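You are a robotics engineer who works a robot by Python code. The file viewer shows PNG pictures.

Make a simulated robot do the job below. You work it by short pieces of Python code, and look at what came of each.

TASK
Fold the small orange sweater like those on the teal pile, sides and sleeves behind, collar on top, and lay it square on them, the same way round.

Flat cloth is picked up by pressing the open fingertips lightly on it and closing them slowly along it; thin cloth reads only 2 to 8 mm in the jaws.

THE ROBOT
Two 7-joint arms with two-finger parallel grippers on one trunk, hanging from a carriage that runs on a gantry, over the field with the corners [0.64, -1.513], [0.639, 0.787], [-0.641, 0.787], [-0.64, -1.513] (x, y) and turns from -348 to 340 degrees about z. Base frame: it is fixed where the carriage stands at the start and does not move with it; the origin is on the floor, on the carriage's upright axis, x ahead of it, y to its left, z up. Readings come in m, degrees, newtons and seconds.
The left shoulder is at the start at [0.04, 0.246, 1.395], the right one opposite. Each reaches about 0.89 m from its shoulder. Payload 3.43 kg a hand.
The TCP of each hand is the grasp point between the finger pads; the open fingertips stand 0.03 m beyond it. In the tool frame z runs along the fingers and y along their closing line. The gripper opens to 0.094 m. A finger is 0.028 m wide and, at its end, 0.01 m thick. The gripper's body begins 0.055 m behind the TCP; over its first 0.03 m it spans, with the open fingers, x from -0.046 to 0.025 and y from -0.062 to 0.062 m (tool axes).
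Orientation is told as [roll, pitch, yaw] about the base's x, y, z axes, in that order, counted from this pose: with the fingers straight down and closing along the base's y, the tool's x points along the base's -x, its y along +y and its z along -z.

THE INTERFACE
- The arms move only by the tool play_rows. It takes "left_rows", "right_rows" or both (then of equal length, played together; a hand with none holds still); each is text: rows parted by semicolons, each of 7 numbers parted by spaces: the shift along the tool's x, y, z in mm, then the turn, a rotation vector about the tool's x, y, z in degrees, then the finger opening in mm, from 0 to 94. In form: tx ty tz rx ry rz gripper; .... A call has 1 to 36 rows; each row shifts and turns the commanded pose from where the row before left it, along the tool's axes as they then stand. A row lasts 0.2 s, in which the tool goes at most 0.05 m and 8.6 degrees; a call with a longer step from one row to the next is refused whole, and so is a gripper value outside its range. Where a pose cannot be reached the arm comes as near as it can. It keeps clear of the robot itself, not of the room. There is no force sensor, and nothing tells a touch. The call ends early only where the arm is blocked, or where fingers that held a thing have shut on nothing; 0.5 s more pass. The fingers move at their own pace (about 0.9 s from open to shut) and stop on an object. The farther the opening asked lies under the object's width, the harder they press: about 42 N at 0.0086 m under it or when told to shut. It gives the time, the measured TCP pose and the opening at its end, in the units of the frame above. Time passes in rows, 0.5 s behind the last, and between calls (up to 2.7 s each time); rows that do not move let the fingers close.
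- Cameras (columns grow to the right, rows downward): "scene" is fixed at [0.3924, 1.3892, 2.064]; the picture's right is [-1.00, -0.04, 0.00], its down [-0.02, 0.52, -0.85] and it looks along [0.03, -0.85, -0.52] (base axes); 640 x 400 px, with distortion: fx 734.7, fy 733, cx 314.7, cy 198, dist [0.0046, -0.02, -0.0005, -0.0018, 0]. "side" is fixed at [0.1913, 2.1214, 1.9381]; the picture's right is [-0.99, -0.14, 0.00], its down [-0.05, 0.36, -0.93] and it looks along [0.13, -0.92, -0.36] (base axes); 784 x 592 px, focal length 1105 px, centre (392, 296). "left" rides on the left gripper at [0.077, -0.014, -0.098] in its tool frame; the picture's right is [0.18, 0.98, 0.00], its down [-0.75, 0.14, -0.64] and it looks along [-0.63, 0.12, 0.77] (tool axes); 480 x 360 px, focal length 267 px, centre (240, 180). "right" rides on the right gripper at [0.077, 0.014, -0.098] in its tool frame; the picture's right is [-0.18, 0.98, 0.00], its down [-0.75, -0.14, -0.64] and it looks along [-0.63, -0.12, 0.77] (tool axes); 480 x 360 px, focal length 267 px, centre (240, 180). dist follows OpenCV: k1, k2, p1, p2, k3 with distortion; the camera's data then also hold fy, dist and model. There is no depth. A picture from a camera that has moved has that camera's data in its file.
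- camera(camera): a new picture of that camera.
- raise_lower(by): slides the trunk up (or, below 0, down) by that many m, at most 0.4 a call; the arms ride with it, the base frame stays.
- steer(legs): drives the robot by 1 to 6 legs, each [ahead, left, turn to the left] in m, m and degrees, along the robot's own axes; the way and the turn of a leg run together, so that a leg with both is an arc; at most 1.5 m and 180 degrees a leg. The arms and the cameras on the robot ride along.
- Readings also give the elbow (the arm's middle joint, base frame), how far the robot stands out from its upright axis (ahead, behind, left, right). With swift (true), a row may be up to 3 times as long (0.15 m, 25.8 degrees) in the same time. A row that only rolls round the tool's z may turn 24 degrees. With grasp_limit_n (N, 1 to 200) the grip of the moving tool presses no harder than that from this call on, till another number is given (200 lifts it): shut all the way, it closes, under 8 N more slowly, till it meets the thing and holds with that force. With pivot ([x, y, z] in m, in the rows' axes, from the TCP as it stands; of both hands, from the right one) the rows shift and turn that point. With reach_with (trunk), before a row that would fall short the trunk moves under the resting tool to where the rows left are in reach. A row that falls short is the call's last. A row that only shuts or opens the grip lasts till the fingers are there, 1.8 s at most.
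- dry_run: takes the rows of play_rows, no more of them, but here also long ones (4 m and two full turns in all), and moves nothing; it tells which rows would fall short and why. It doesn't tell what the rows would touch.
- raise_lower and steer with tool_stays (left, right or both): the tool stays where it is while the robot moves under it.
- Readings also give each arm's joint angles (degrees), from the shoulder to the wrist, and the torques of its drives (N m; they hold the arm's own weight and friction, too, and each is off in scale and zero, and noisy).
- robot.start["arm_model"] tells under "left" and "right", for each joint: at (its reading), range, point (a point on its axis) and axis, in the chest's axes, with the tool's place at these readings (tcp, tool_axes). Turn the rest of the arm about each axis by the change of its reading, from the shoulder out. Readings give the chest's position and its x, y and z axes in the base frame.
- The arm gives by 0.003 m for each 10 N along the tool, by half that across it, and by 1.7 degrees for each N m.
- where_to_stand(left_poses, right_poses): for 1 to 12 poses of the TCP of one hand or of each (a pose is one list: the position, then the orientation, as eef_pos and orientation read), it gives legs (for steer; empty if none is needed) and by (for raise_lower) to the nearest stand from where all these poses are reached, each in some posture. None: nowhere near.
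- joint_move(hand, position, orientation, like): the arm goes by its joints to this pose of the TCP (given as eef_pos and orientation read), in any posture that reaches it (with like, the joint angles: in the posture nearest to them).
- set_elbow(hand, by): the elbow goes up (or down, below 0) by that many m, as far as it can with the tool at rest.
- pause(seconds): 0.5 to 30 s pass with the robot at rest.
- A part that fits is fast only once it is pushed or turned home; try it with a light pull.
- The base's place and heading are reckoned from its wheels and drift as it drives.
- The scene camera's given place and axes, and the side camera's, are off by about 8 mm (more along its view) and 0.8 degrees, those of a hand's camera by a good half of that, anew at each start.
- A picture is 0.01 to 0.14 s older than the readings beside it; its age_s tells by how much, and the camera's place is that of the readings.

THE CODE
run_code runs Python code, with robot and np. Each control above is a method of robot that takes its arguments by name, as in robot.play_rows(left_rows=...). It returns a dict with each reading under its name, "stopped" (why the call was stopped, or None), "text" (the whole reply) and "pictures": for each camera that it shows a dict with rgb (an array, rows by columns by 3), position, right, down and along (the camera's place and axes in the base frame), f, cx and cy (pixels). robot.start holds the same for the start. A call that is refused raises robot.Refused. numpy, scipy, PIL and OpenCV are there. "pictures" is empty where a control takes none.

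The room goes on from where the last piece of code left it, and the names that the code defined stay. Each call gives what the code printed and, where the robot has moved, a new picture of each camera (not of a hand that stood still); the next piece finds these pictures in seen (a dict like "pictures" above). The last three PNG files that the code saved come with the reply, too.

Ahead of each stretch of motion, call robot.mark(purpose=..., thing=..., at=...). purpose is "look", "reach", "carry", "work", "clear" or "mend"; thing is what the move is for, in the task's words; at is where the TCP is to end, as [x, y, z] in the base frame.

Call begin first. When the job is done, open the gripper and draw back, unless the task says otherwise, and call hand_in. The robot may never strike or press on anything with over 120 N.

Request:
begin()

```text
The code runs in /workdir/runs/start0.
time: 0.0
left_eef_pos: [0.4629, -0.017, 1.0165]
left_orientation: [0.0, 0.0, 0.0]
left_width: 0.0941
left_joint angles: [19.8, -9.6, -33.3, 91.6, 8.0, -113.5, 27.0]
left_joint torques: [11.34, -5.74, 2.2, 8.55, 0.02, 0.06, 0.06]
left_elbow: [0.177, 0.173, 1.092]
right_eef_pos: [0.3252, -0.4779, 1.0797]
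right_orientation: [-0.1, -0.1, 0.0]
right_width: 0.0941
right_joint angles: [-35.9, 88.1, 27.9, 118.1, -83.7, -5.2, 116.8]
right_joint torques: [8.38, 14.0, 9.31, -1.36, -0.01, 0.12, -0.01]
right_elbow: [0.064, -0.585, 1.381]
trunk travel left (down, up): [-0.628, 0.153]
robot x, y, heading: [0.0011, -0.0, 0.0]
stands out: [0.52, 0.09, 0.31, 0.65]
chest position: [-0.0, 0.0, 1.3948]
chest axes: [[1.0, 0.0, 0.0], [0.0, 1.0, 0.0], [0.0, 0.0, 1.0]]
at 0 s; pictures: scene, right, left, side
```

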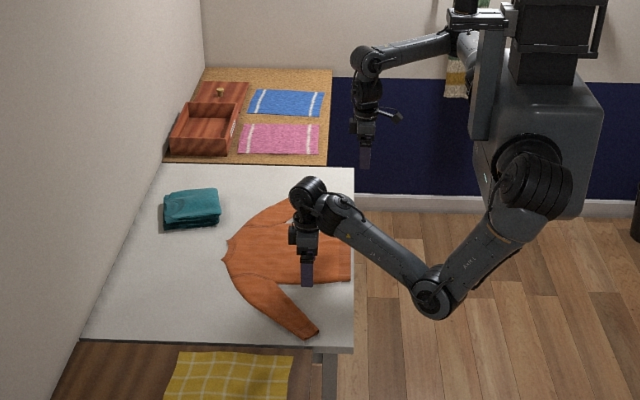

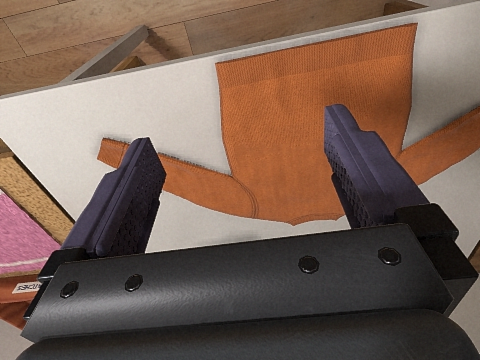

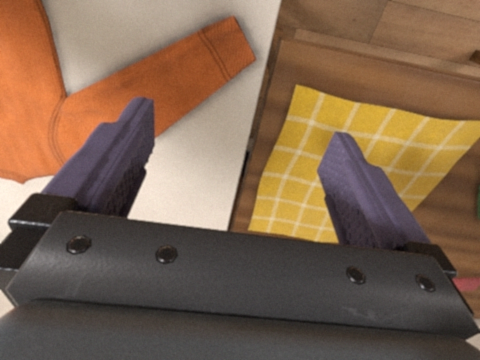

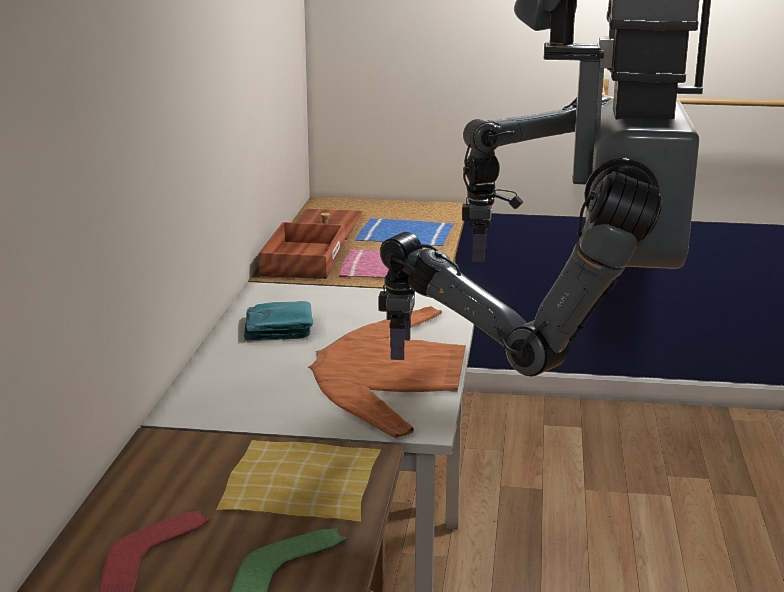

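```python
import numpy as np, cv2
from PIL import Image
S=robot.start
for k,v in S.items():
    if k not in('pictures','text'): print(k,v)
for k,p in S['pictures'].items():
    print(k,{a:(b if a!='rgb' else b.shape) for a,b in p.items()})
def crop(p,box,sc,name):
    im=Image.fromarray(p['rgb']).crop(box); im=im.resize((int(im.width*sc),int(im.height*sc)),Image.LANCZOS); im.save(name)
crop(S['pictures']['scene'],(140,150,380,360),5,'a.png')
crop(S['pictures']['side'],(220,270,490,460),5,'b.png')
crop(S['pictures']['right'],(0,0,480,260),3,'c.png')
```

```text
stopped None
time 0.0
left_eef_pos [0.4629, -0.017, 1.0165]
left_orientation [0.0, 0.0, 0.0]
left_width 0.0941
left_joint angles [19.8, -9.6, -33.3, 91.6, 8.0, -113.5, 27.0]
left_joint torques [11.34, -5.74, 2.2, 8.55, 0.02, 0.06, 0.06]
left_elbow [0.177, 0.173, 1.092]
right_eef_pos [0.3252, -0.4779, 1.0797]
right_orientation [-0.1, -0.1, 0.0]
right_width 0.0941
right_joint angles [-35.9, 88.1, 27.9, 118.1, -83.7, -5.2, 116.8]
right_joint torques [8.38, 14.0, 9.31, -1.36, -0.01, 0.12, -0.01]
right_elbow [0.064, -0.585, 1.381]
trunk travel left (down, up) [-0.628, 0.153]
robot x, y, heading [0.0011, -0.0, 0.0]
stands out [0.52, 0.09, 0.31, 0.65]
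chest position [-0.0, 0.0, 1.3948]
chest axes [[1.0, 0.0, 0.0], [0.0, 1.0, 0.0], [0.0, 0.0, 1.0]]
arm_model {'left': {'at': [19.82, -9.56, -33.29, 91.63, 8.02, -113.55, 26.99], 'range': [[-66.0, 170.0], [-23.0, 147.0], [-147.0, 147.0], [2.0, 144.0], [-84.0, 84.0], [-115.0, 115.0], [-172.0, 172.0]], 'point': [[0.04, 0.1732, 0.0], [0.04, 0.2462, 0.0], [0.074, 0.2293, -0.0943], [0.1769, 0.173, -0.3027], [0.3991, 0.0155, -0.2195], [0.4629, -0.017, -0.1882], [0.4629, -0.017, -0.2432]], 'axis': [[0.0, -1.0, 0.0], [0.9407, 0.0, 0.3391], [-0.3344, 0.166, 0.9277], [-0.5634, -0.8243, -0.0556], [-0.3558, 0.1814, 0.9168], [-0.4538, -0.8911, 0.0002], [0.0002, 0.0001, 1.0]], 'slides': [False, False, False, False, False, False, False], 'tcp': [0.4629, -0.017, -0.3782], 'tool_axes': [[-1.0, 0.0, 0.0002], [0.0, 1.0, -0.0001], [-0.0002, -0.0001, -1.0]]}, 'right': {'at': [-35.87, 88.06, 27.94, 118.08, -83.7, -5.24, 116.77], 'range': [[-66.0, 170.0], [-23.0, 147.0], [-147.0, 147.0], [2.0, 144.0], [-84.0, 84.0], [-115.0, 115.0], [-172.0, 172.0]], 'point': [[0.04, -0.1732, 0.0], [0.04, -0.2462, 0.0], [0.038, -0.3478, -0.0028], [0.0642, -0.5853, -0.0136], [0.3282, -0.4839, -0.0472], [0.3251, -0.4776, -0.1251], [0.3251, -0.4777, -0.1801]], 'axis': [[0.0, -1.0, 0.0], [-0.8104, 0.0, 0.5859], [-0.0199, -0.9994, -0.0275], [0.1377, -0.0299, 0.99], [0.4487, -0.8892, -0.0893], [0.8928, 0.4504, 0.0003], [0.0012, -0.0016, -1.0]], 'slides': [False, False, False, False, False, False, False], 'tcp': [0.3253, -0.4779, -0.3151], 'tool_axes': [[-1.0, -0.0001, -0.0012], [-0.0001, 1.0, -0.0016], [0.0012, -0.0016, -1.0]]}}
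scene {'position': array([0.3924, 1.3892, 2.064 ]), 'right': array([-0.9992, -0.0391,  0.    ]), 'down': array([-0.0205,  0.5243, -0.8513]), 'along': array([ 0.0333, -0.8506, -0.5247]), 'f': 734.7, 'cx': 314.7, 'cy': 198.0, 'fy': 733.0, 'dist': array([ 0.0046, -0.02  , -0.0005, -0.0018,  0.    ]), 'model': 'radial', 'age_s': 0.044, 'rgb': (400, 640, 3)}
right {'position': array([ 0.2478, -0.4634,  1.1776]), 'right': array([1.858e-01, 9.826e-01, 8.000e-04]), 'down': array([ 0.7527, -0.143 ,  0.6426]), 'along': array([ 0.6315, -0.1188, -0.7663]), 'f': 266.6, 'cx': 240.0, 'cy': 180.0, 'age_s': 0.036, 'rgb': (360, 480, 3)}
left {'position': array([ 0.3865, -0.0314,  1.1136]), 'right': array([-0.1825,  0.9832,  0.0021]), 'down': array([0.754 , 0.1386, 0.6421]), 'along': array([ 0.631 ,  0.1188, -0.7666]), 'f': 266.6, 'cx': 240.0, 'cy': 180.0, 'age_s': 0.017, 'rgb': (360, 480, 3)}
side {'position': array([0.1913, 2.1214, 1.9381]), 'right': array([-0.99  , -0.1414,  0.    ]), 'down': array([-0.0508,  0.3559, -0.9331]), 'along': array([ 0.1319, -0.9238, -0.3595]), 'f': 1104.7, 'cx': 392.0, 'cy': 296.0, 'age_s': 0.024, 'rgb': (592, 784, 3)}
at 0 s; pictures: a.png, b.png, c.png
```

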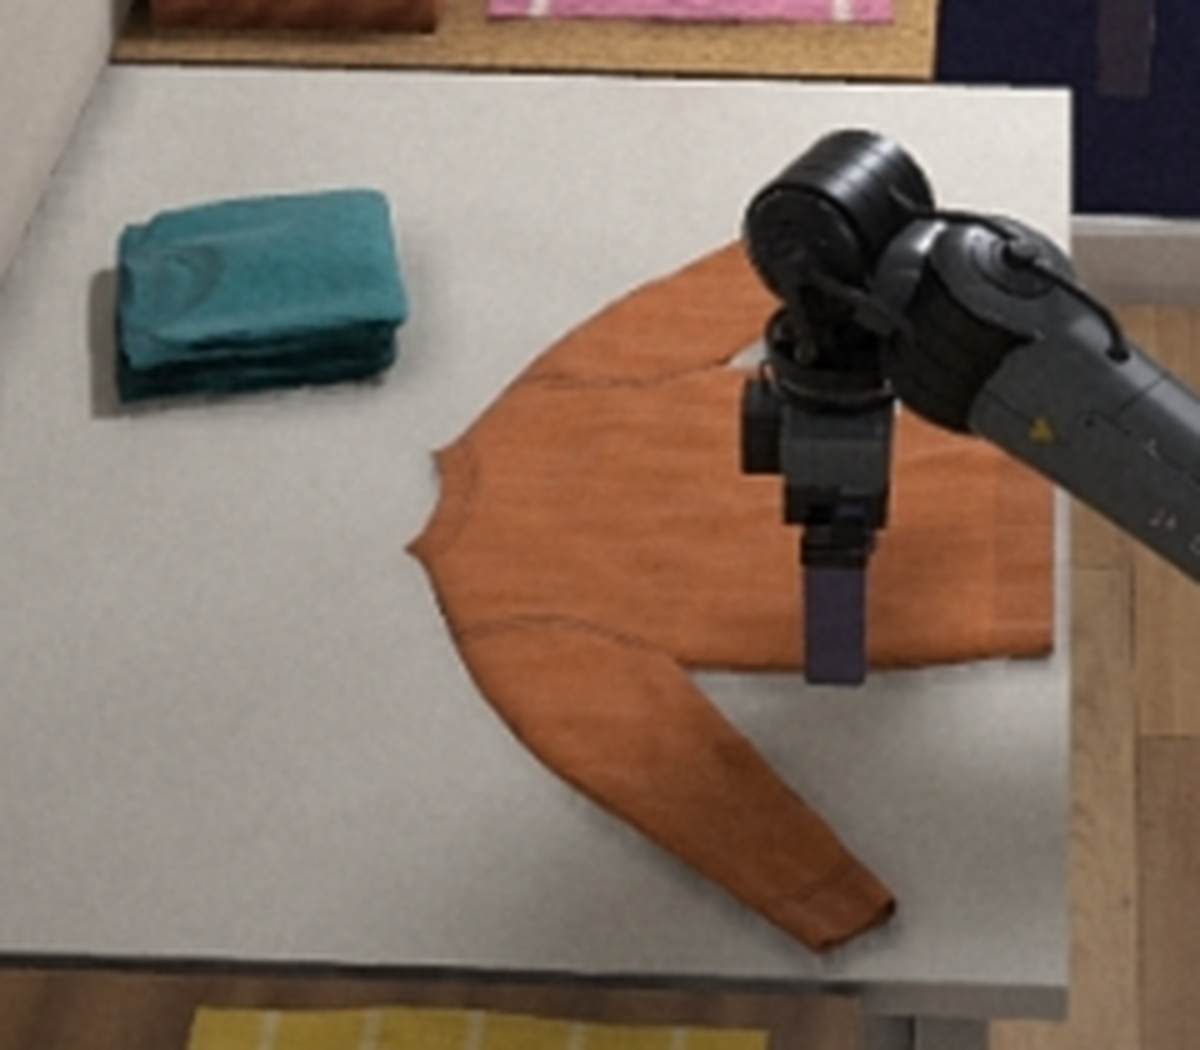

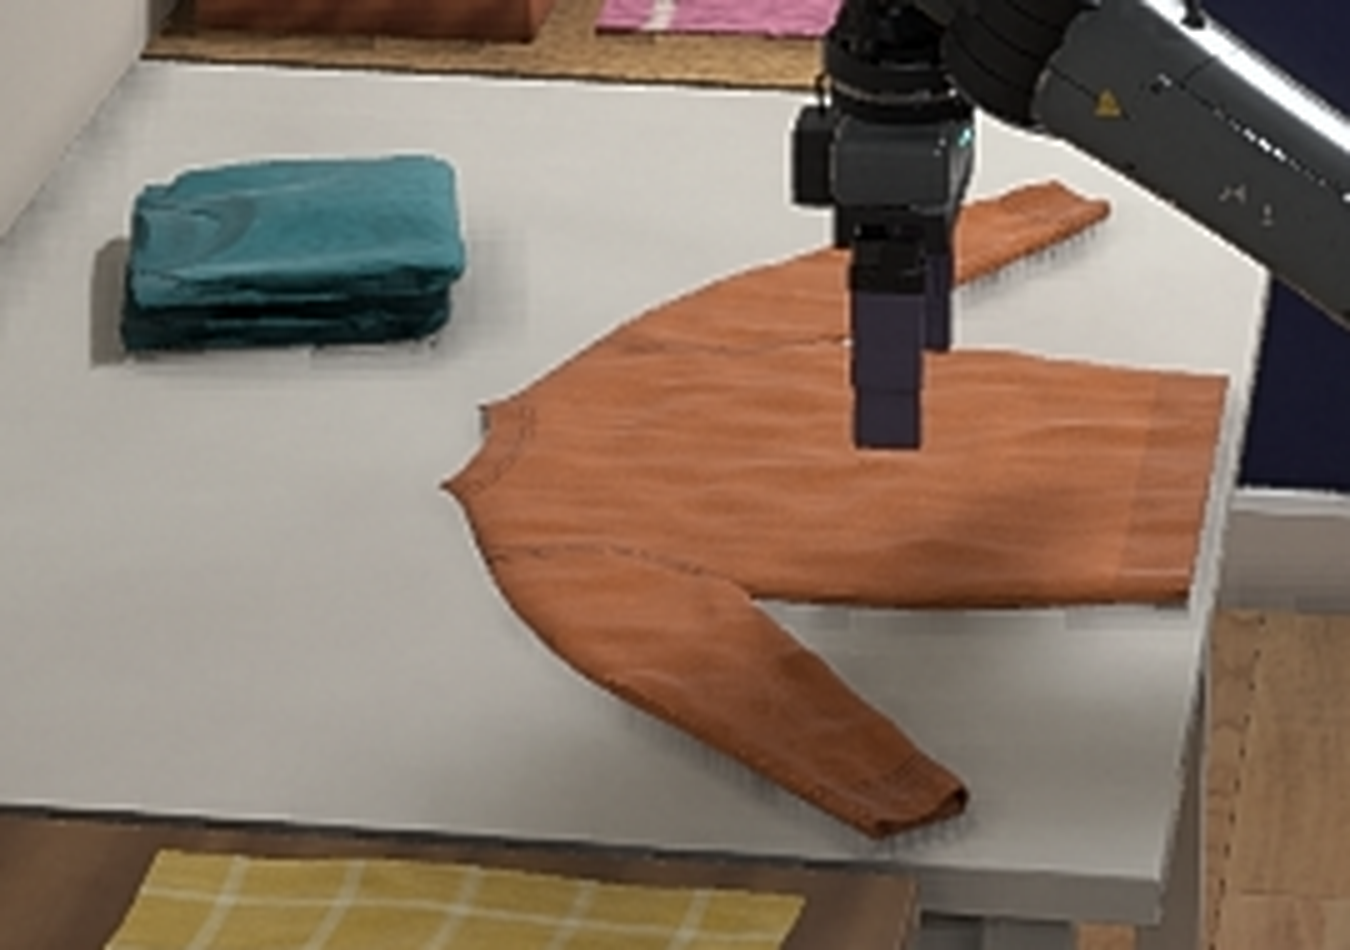

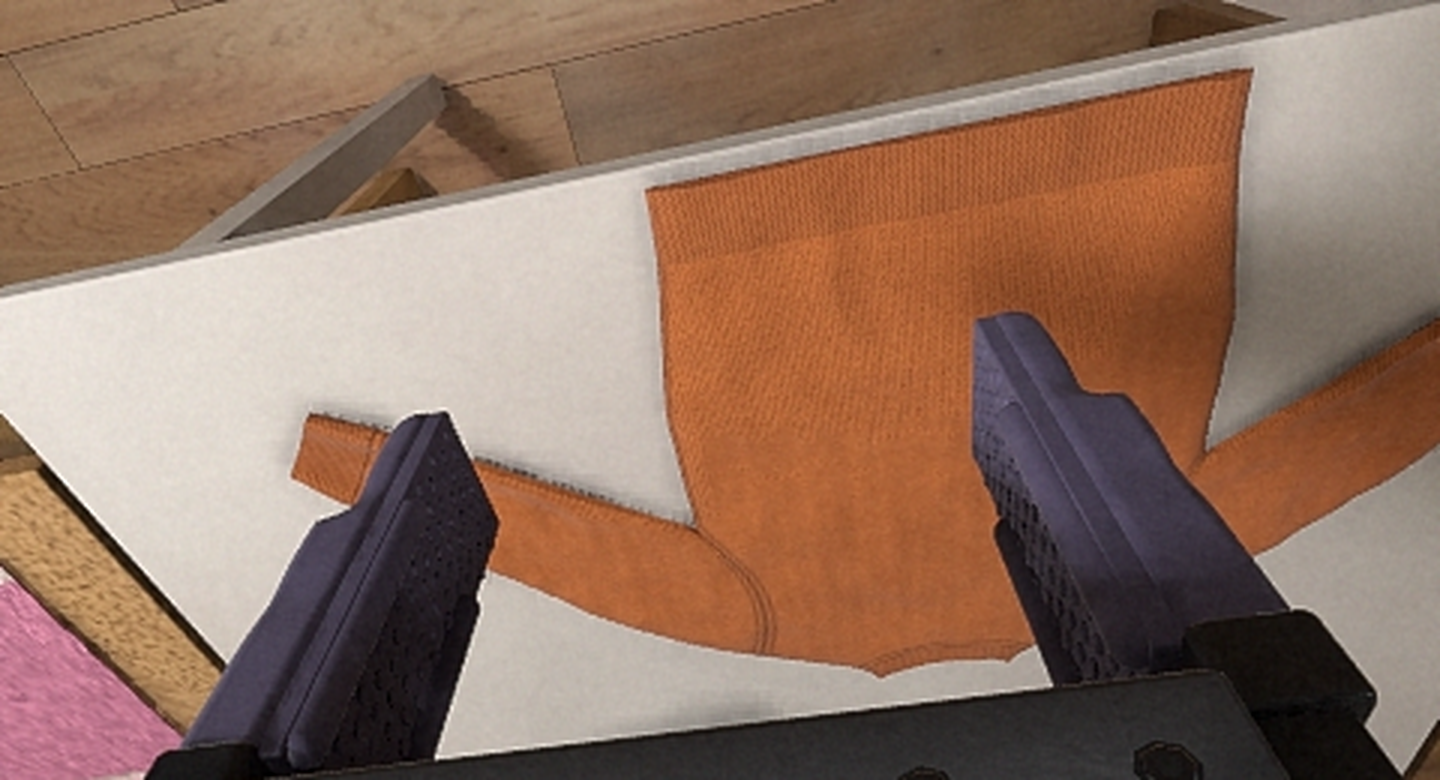

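```python
def ray(p,u,v):
    fy=p.get('fy',p['f'])
    if 'dist' in p:
        K=np.array([[p['f'],0,p['cx']],[0,fy,p['cy']],[0,0,1]])
        x,y=cv2.undistortPoints(np.array([[[u,v]]],float),K,np.array(p['dist'],float))[0,0]
    else: x,y=(u-p['cx'])/p['f'],(v-p['cy'])/fy
    d=np.array(p['along'])+x*np.array(p['right'])+y*np.array(p['down'])
    return np.array(p['position']),d/np.linalg.norm(d)
def onz(p,u,v,z):
    o,d=ray(p,u,v); return o+d*(z-o[2])/d[2]
def proj(p,X):
    X=np.atleast_2d(X)-p['position']
    c=np.stack([X@p['right'],X@p['down'],X@p['along']],1)
    x,y=c[:,0]/c[:,2],c[:,1]/c[:,2]
    if 'dist' in p:
        k1,k2,p1,p2,k3=p['dist']; r2=x*x+y*y; f=1+k1*r2+k2*r2**2+k3*r2**3
        x,y=x*f+2*p1*x*y+p2*(r2+2*x*x),y*f+p1*(r2+2*y*y)+2*p2*x*y
    return np.stack([p['cx']+p['f']*x,p['cy']+p.get('fy',p['f'])*y],1)
def tri(obs):
    A=np.zeros((3,3));b=np.zeros(3)
    for p,u,v in obs:
        o,d=ray(p,u,v);M=np.eye(3)-np.outer(d,d);A+=M;b+=M@o
    X=np.linalg.solve(A,b)
    return X,[np.round(proj(p,X)[0]-(u,v),1) for p,u,v in obs]
P=S['pictures']
sc=lambda u,v:(P['scene'],140+u/5-.5,150+v/5-.5)
sd=lambda u,v:(P['side'],220+u/5-.5,270+v/5-.5)
rc=lambda u,v:(P['right'],u/3-.5,v/3-.5)
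pts={'hemL':[sc(1052,655),sd(1188,600),rc(1252,69)],
'hemR':[sd(1229,378),rc(646,190)],
'pitL':[sc(682,668),sd(752,599),rc(1207,455),(P['left'],66,97)],
'pitR':[sc(728,364),sd(848,342),rc(695,526)],
'colL':[sc(405,548),sd(440,485),rc(1010,660),(P['left'],22,183)],
'colR':[sc(432,452),sd(480,406),rc(882,677)],
'cuffL_in':[sc(895,905),sd(968,795),(P['left'],235,16)],
'cuffL_out':[sc(820,952),sd(878,838),(P['left'],255,60)],
'cuffR_in':[sd(1110,208),rc(309,414)],
'cuffR_out':[sd(1057,181),rc(291,477)],
}
for k,o in pts.items():
    X,e=tri(o);print(k,X.round(4),e)
crop(P['left'],(0,0,480,260),3,'c.png')
crop(P['scene'],(155,180,230,240),14,'a.png')
crop(P['side'],(232,292,325,350),14,'b.png')
```

```text
hemL [ 0.362  -0.2495  0.7831] [array([-1.6, -0.2]), array([4.8, 1.2]), array([-0.4,  6.1])]
hemR [ 0.3657 -0.5206  0.7803] [array([3.8, 1.2]), array([1.2, 7.7])]
pitL [ 0.5687 -0.2282  0.78  ] [array([-1.6,  1. ]), array([4.8, 1. ]), array([-0.3,  2.4]), array([-0.6,  3.1])]
pitR [ 0.568  -0.5409  0.7795] [array([-2. ,  0.3]), array([4.2, 1.3]), array([0.1, 3.2])]
colL [ 0.7421 -0.3365  0.7767] [array([-2. ,  1.5]), array([5.4, 1.9]), array([-0.8,  3. ]), array([-0.4,  2.7])]
colR [ 0.742  -0.432   0.7796] [array([-2.7,  1.2]), array([5.1, 1.3]), array([-0.3,  3.4])]
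cuffL_in [ 0.441  -0.0268  0.7921] [array([-1.2,  0.3]), array([4.6, 0.3]), array([-0.8,  7.9])]
cuffL_out [0.4787 0.0034 0.785 ] [array([-1.5,  0.7]), array([ 3.8, -0.1]), array([-0.9,  4. ])]
cuffR_in [ 0.4508 -0.7451  0.7788] [array([3.4, 2.1]), array([0.9, 6.5])]
cuffR_out [ 0.4865 -0.7772  0.7809] [array([2.6, 2. ]), array([0.3, 5. ])]
at 0 s; pictures: c.png, a.png, b.png
```

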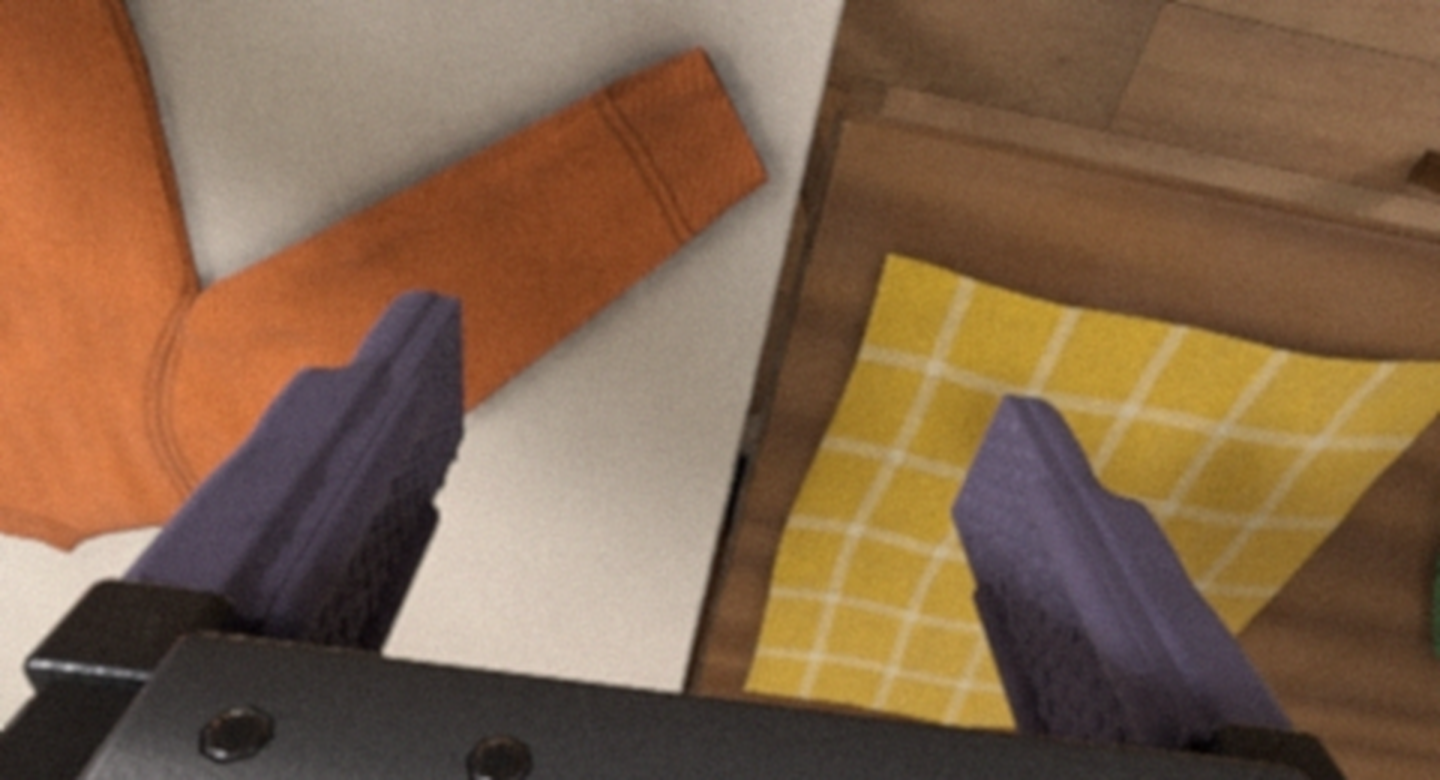

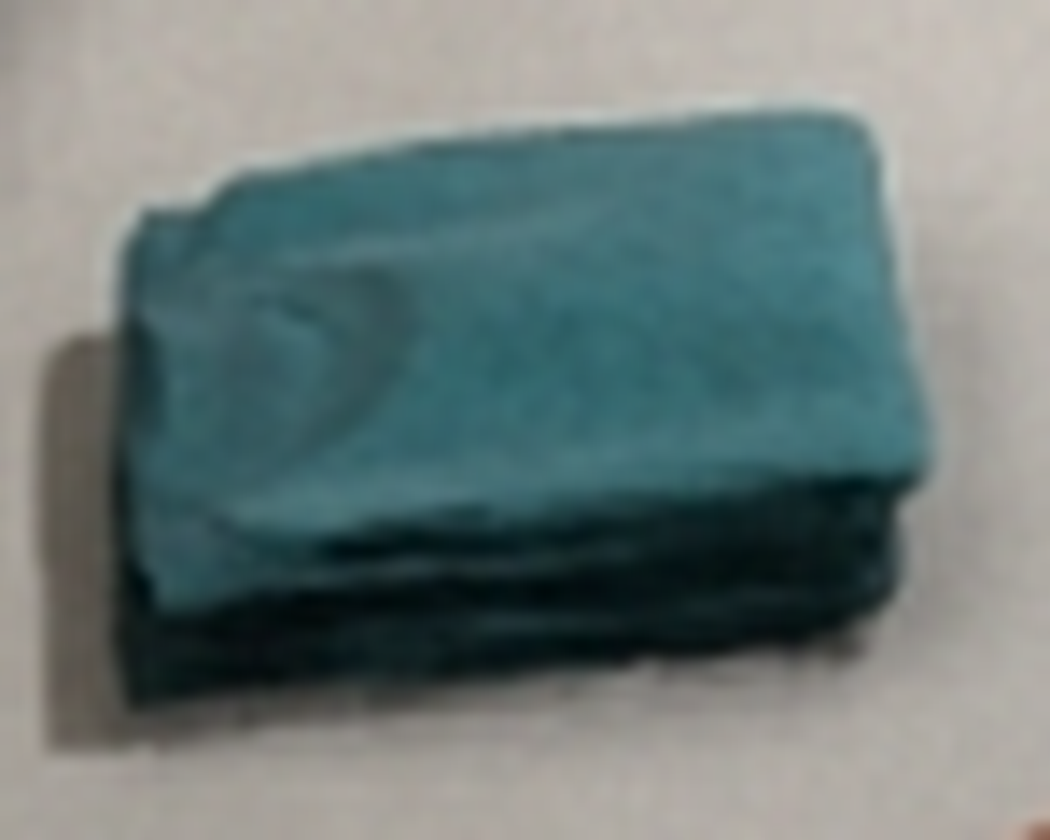

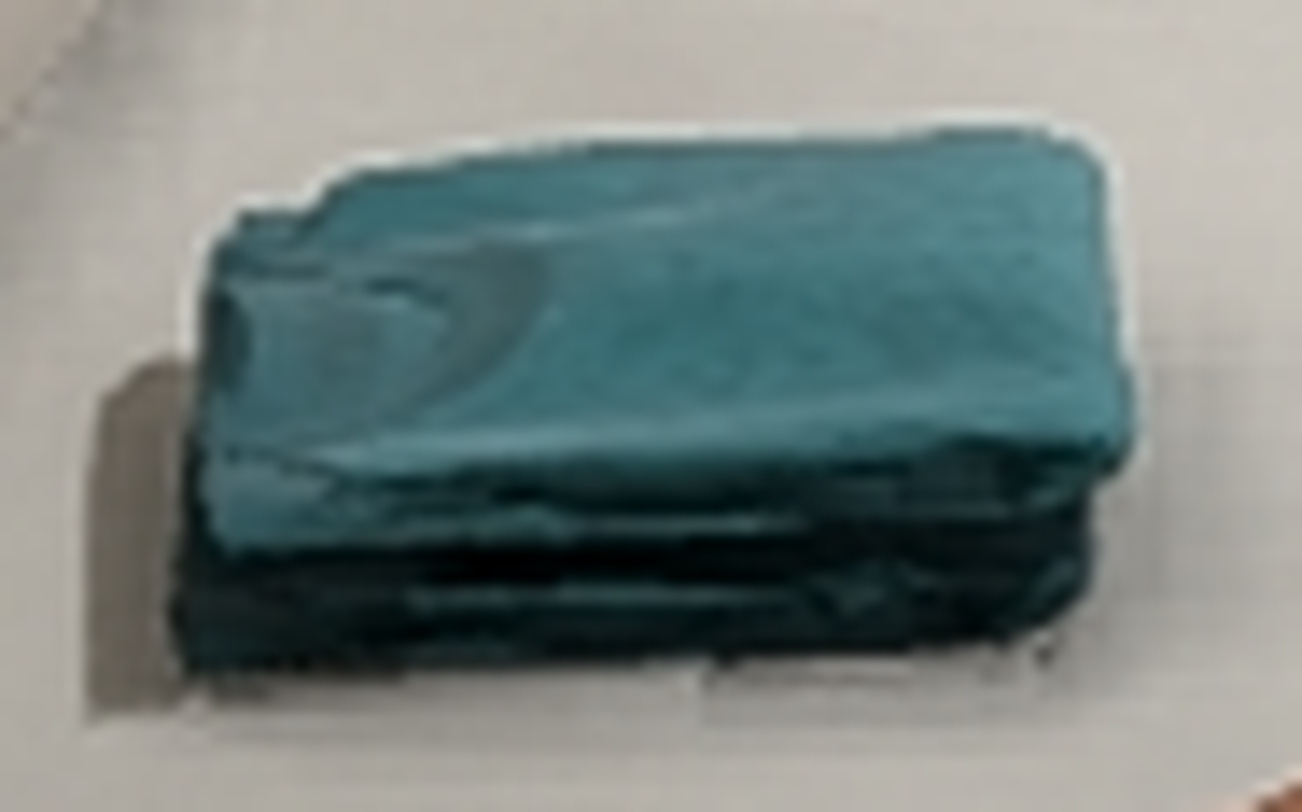

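```python
def avg(cam,n=6):
    ps=[robot.camera(camera=cam)['pictures'][cam] for i in range(n)]
    p=dict(ps[-1]); p['rgb']=np.mean([q['rgb'].astype(float) for q in ps],0).round().astype(np.uint8); return p
P0={c:avg(c) for c in ['scene','side','left','right']}
from PIL import ImageDraw
def view(p,box,sc,name,pts=None,grid=10,gain=1):
    a=np.clip(p['rgb'].astype(float)*gain,0,255).astype(np.uint8)
    im=Image.fromarray(a).crop(box); im=im.resize((int(im.width*sc),int(im.height*sc)),Image.BICUBIC)
    d=ImageDraw.Draw(im)
    if grid:
        for u in range((box[0]//grid+1)*grid,box[2],grid):
            x=(u-box[0]+.5)*sc; d.line([x,0,x,6],fill=(255,255,0)); d.text((x-8,7),str(u),fill=(255,255,0))
        for v in range((box[1]//grid+1)*grid,box[3],grid):
            y=(v-box[1]+.5)*sc; d.line([0,y,6,y],fill=(255,255,0)); d.text((8,y-5),str(v),fill=(255,255,0))
    if pts is not None:
        for u,v in proj(p,np.array(pts)):
            x=(u-box[0]+.5)*sc;y=(v-box[1]+.5)*sc; d.ellipse([x-3,y-3,x+3,y+3],outline=(0,255,0))
    if name: im.save(name)
    return im
def tips(pos,w=0.094):
    out=[]
    for s in(1,-1):
        for dx in(.014,-.014):
            for t in (0,0.01): out.append(np.array(pos)+[dx,s*(w/2+t),-.03])
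    return out
tp=tips(S['left_eef_pos'])+tips(S['right_eef_pos'])
view(P0['scene'],(270,120,400,300),7,'a.png',tp,gain=1.3)
view(P0['side'],(370,210,510,380),7,'b.png',tp,gain=1.3)
print(robot.camera(camera='scene')['time'])
```

```text
Traceback (most recent call last):
  File "code3", line 30, in <module>
    print(robot.camera(camera='scene')['time'])
          ~~~~~~~~~~~~~~~~~~~~~~~~~~~~^^^^^^^^
KeyError: 'time'
at 0 s; pictures: a.png, b.png
```

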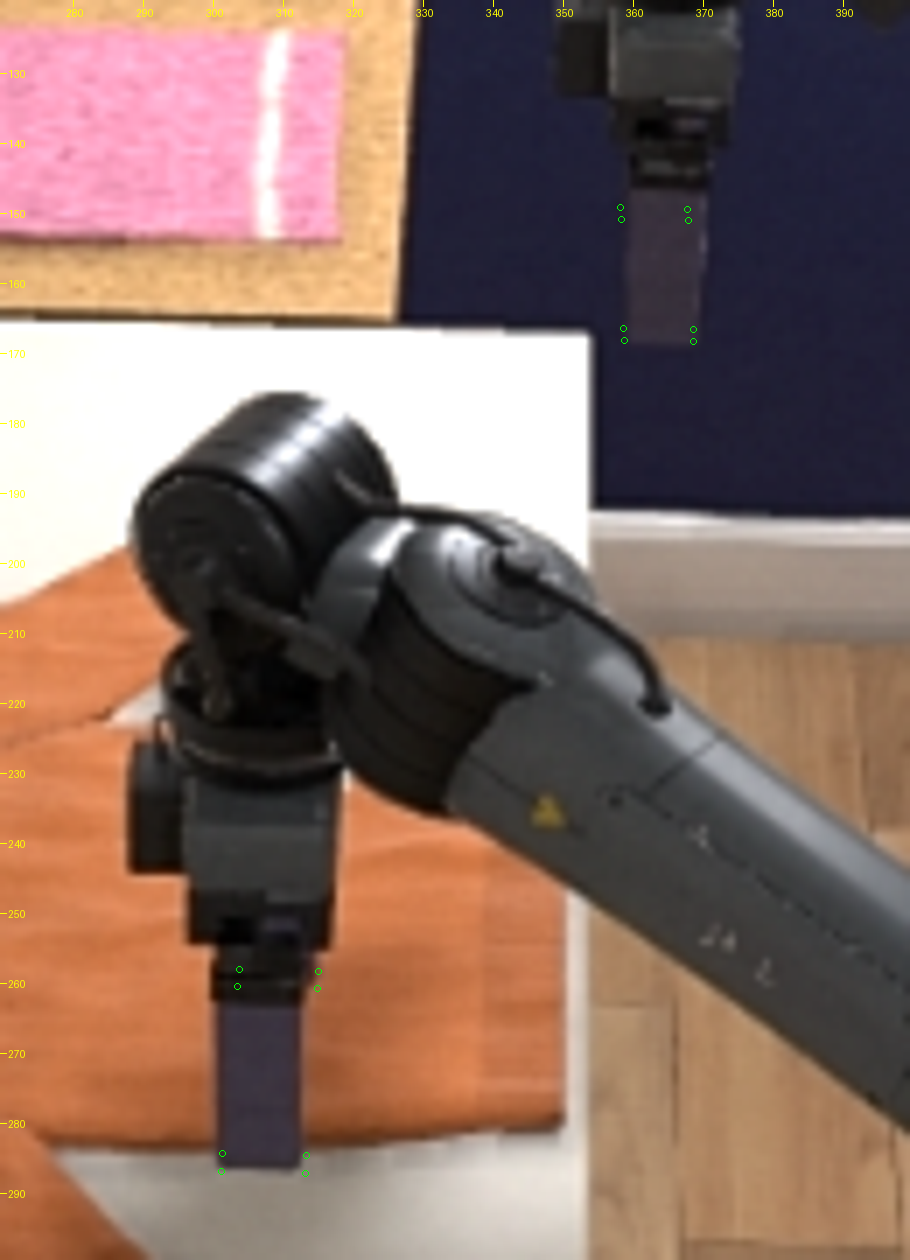

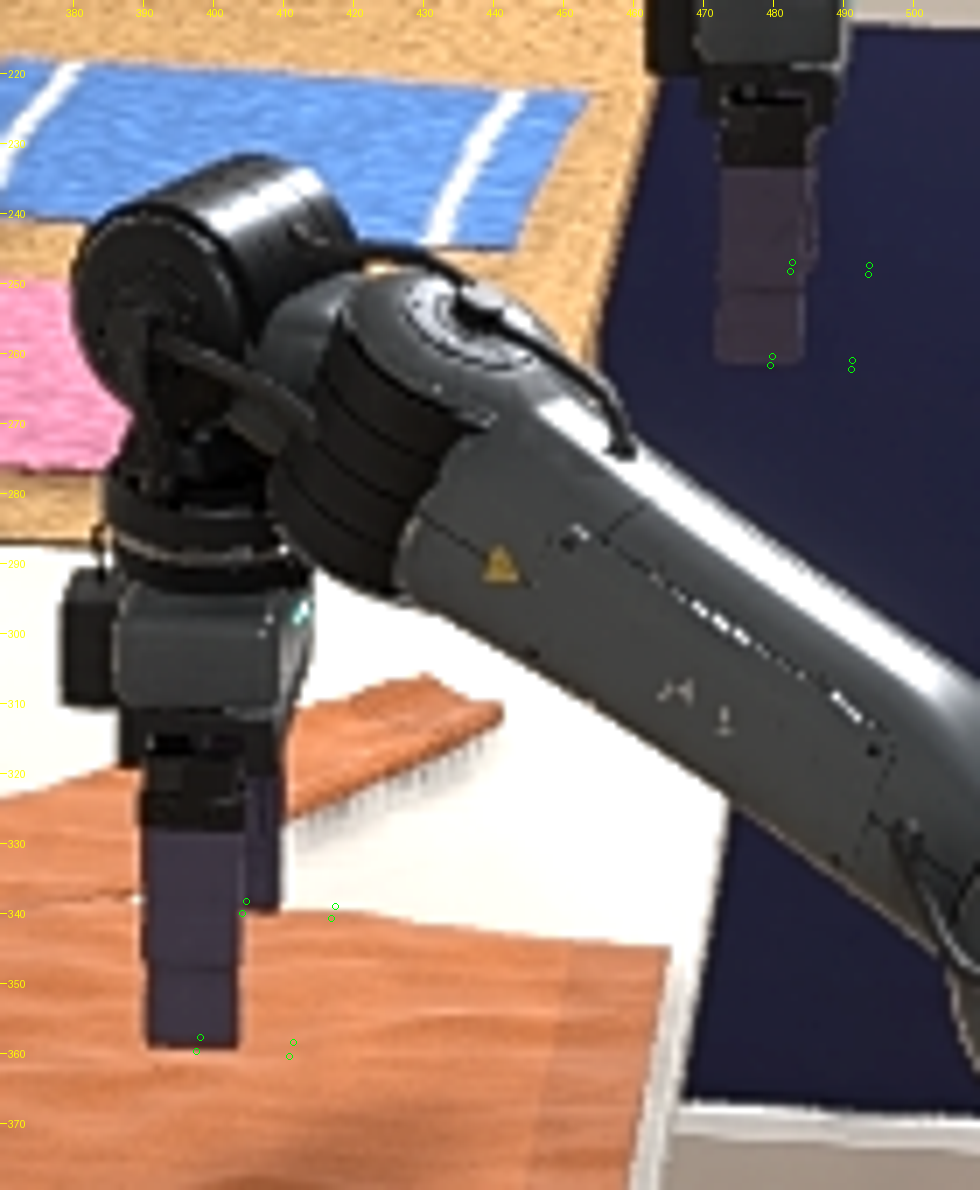

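```python
view(P0['left'],(60,0,420,250),4,'a.png',tips(S['left_eef_pos']),grid=20,gain=1.3)
view(P0['right'],(60,0,440,250),4,'b.png',tips(S['right_eef_pos']),grid=20,gain=1.3)
view(P0['scene'],(70,60,370,400),4,'c.png',None,grid=20,gain=1.0)
```

```text
at 0 s; pictures: a.png, b.png, c.png
```

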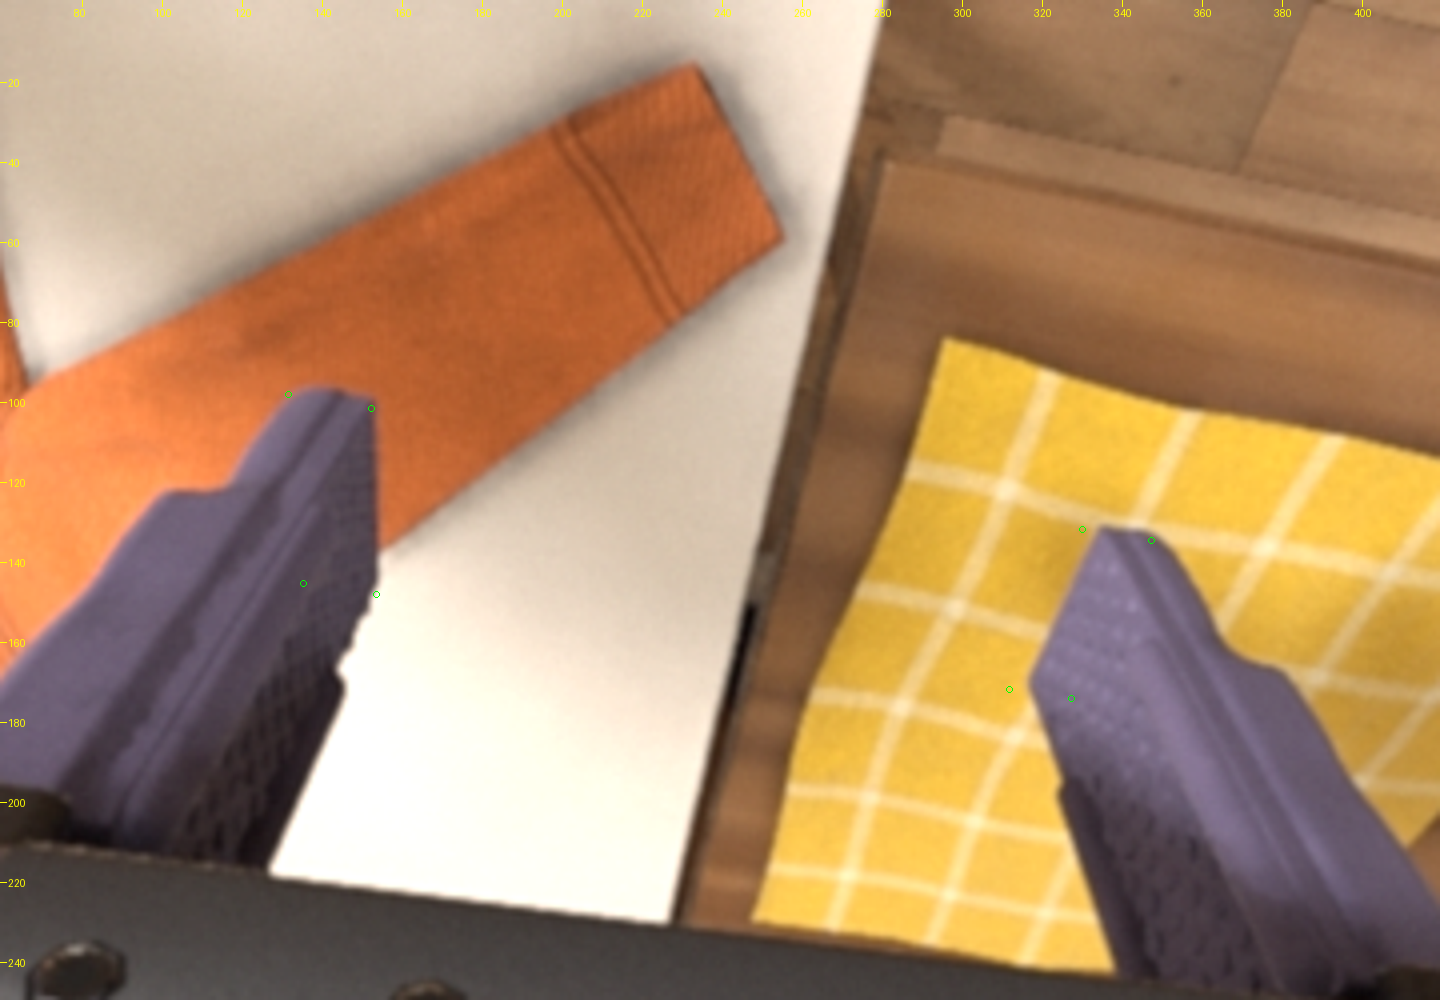

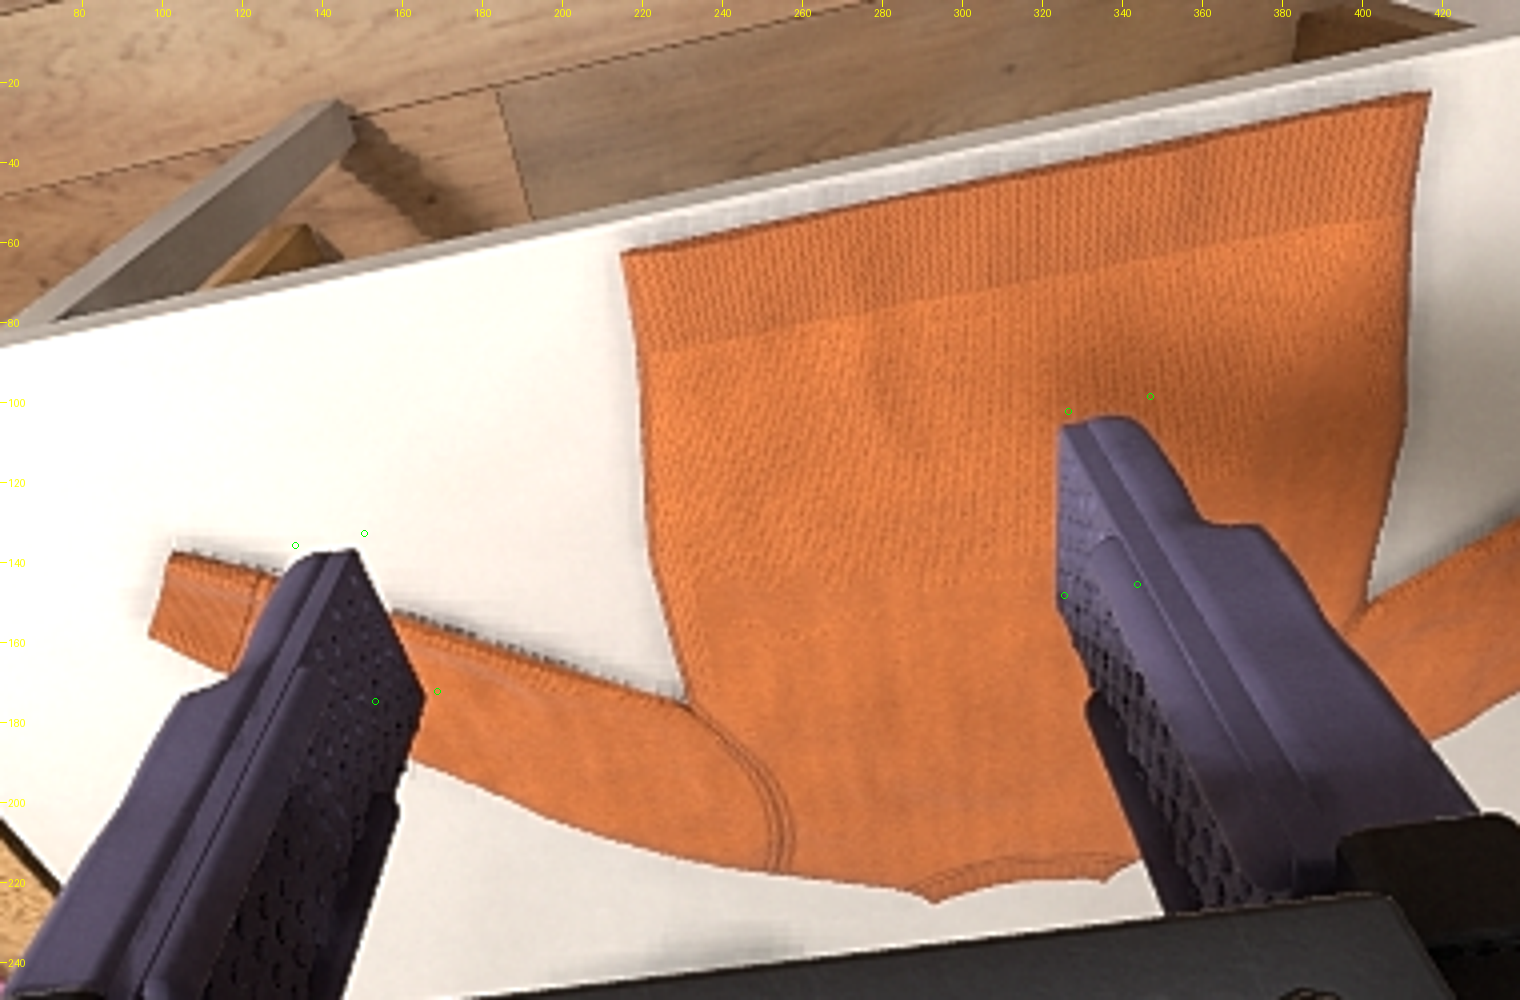

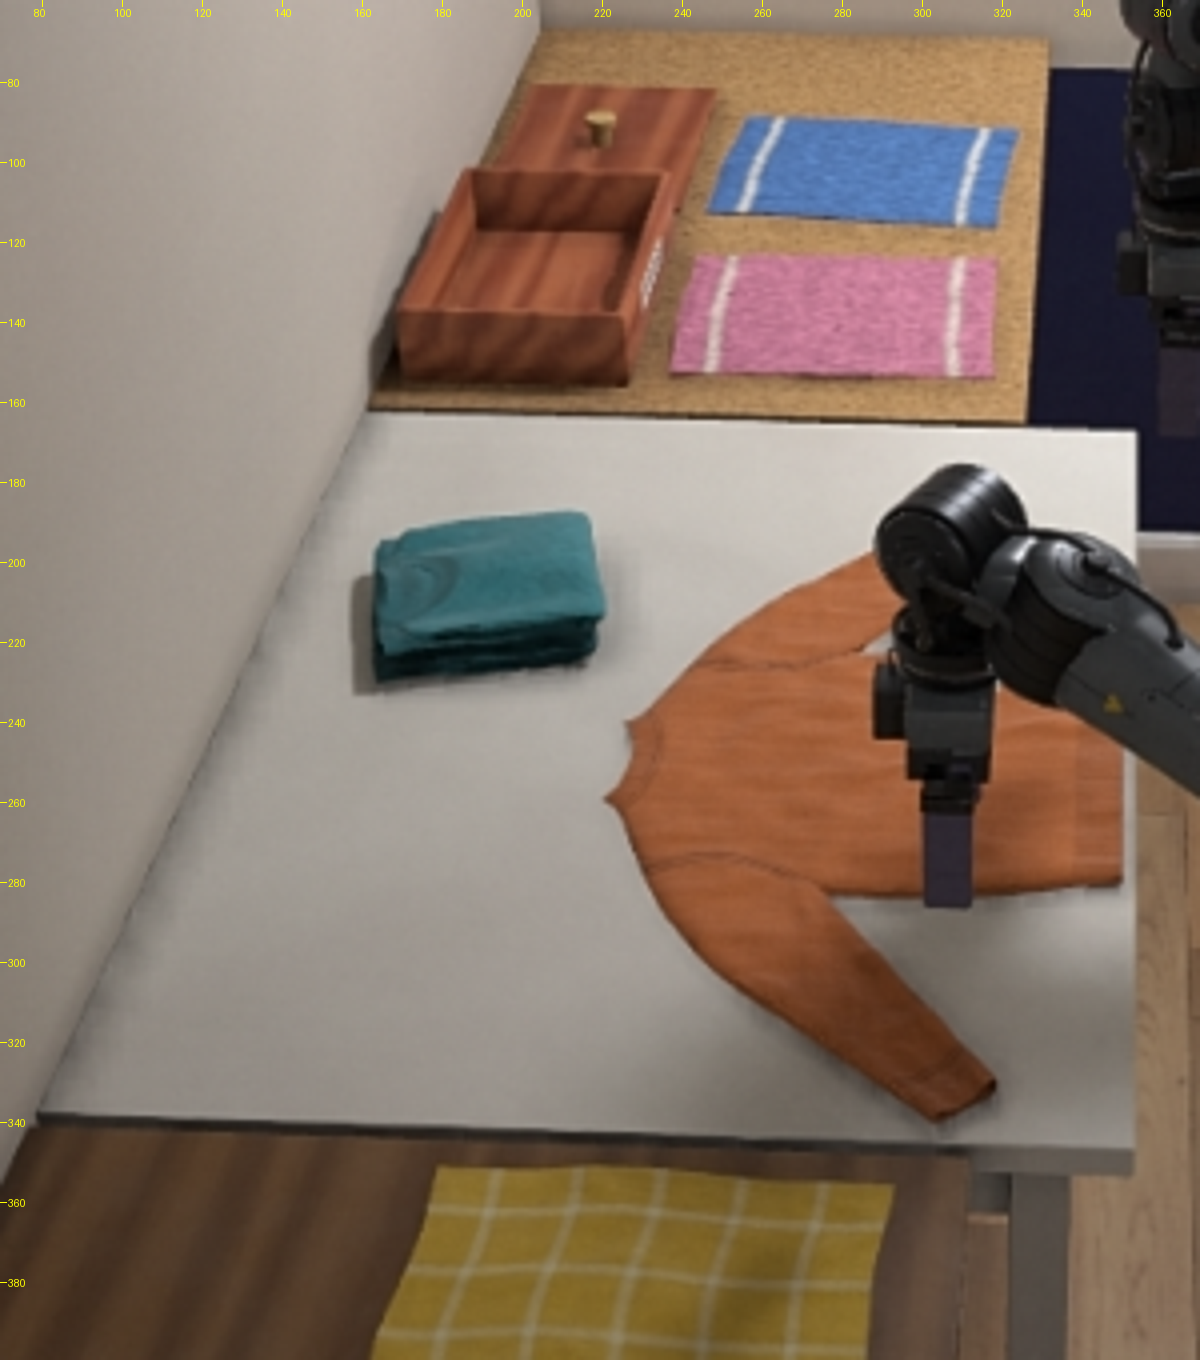

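```python
view(P0['side'],(130,190,490,540),4,'a.png',None,grid=20,gain=1.0)
view(P0['left'],(0,0,200,220),5,'b.png',None,grid=20,gain=1.0)
```

```text
at 0 s; pictures: a.png, b.png
```

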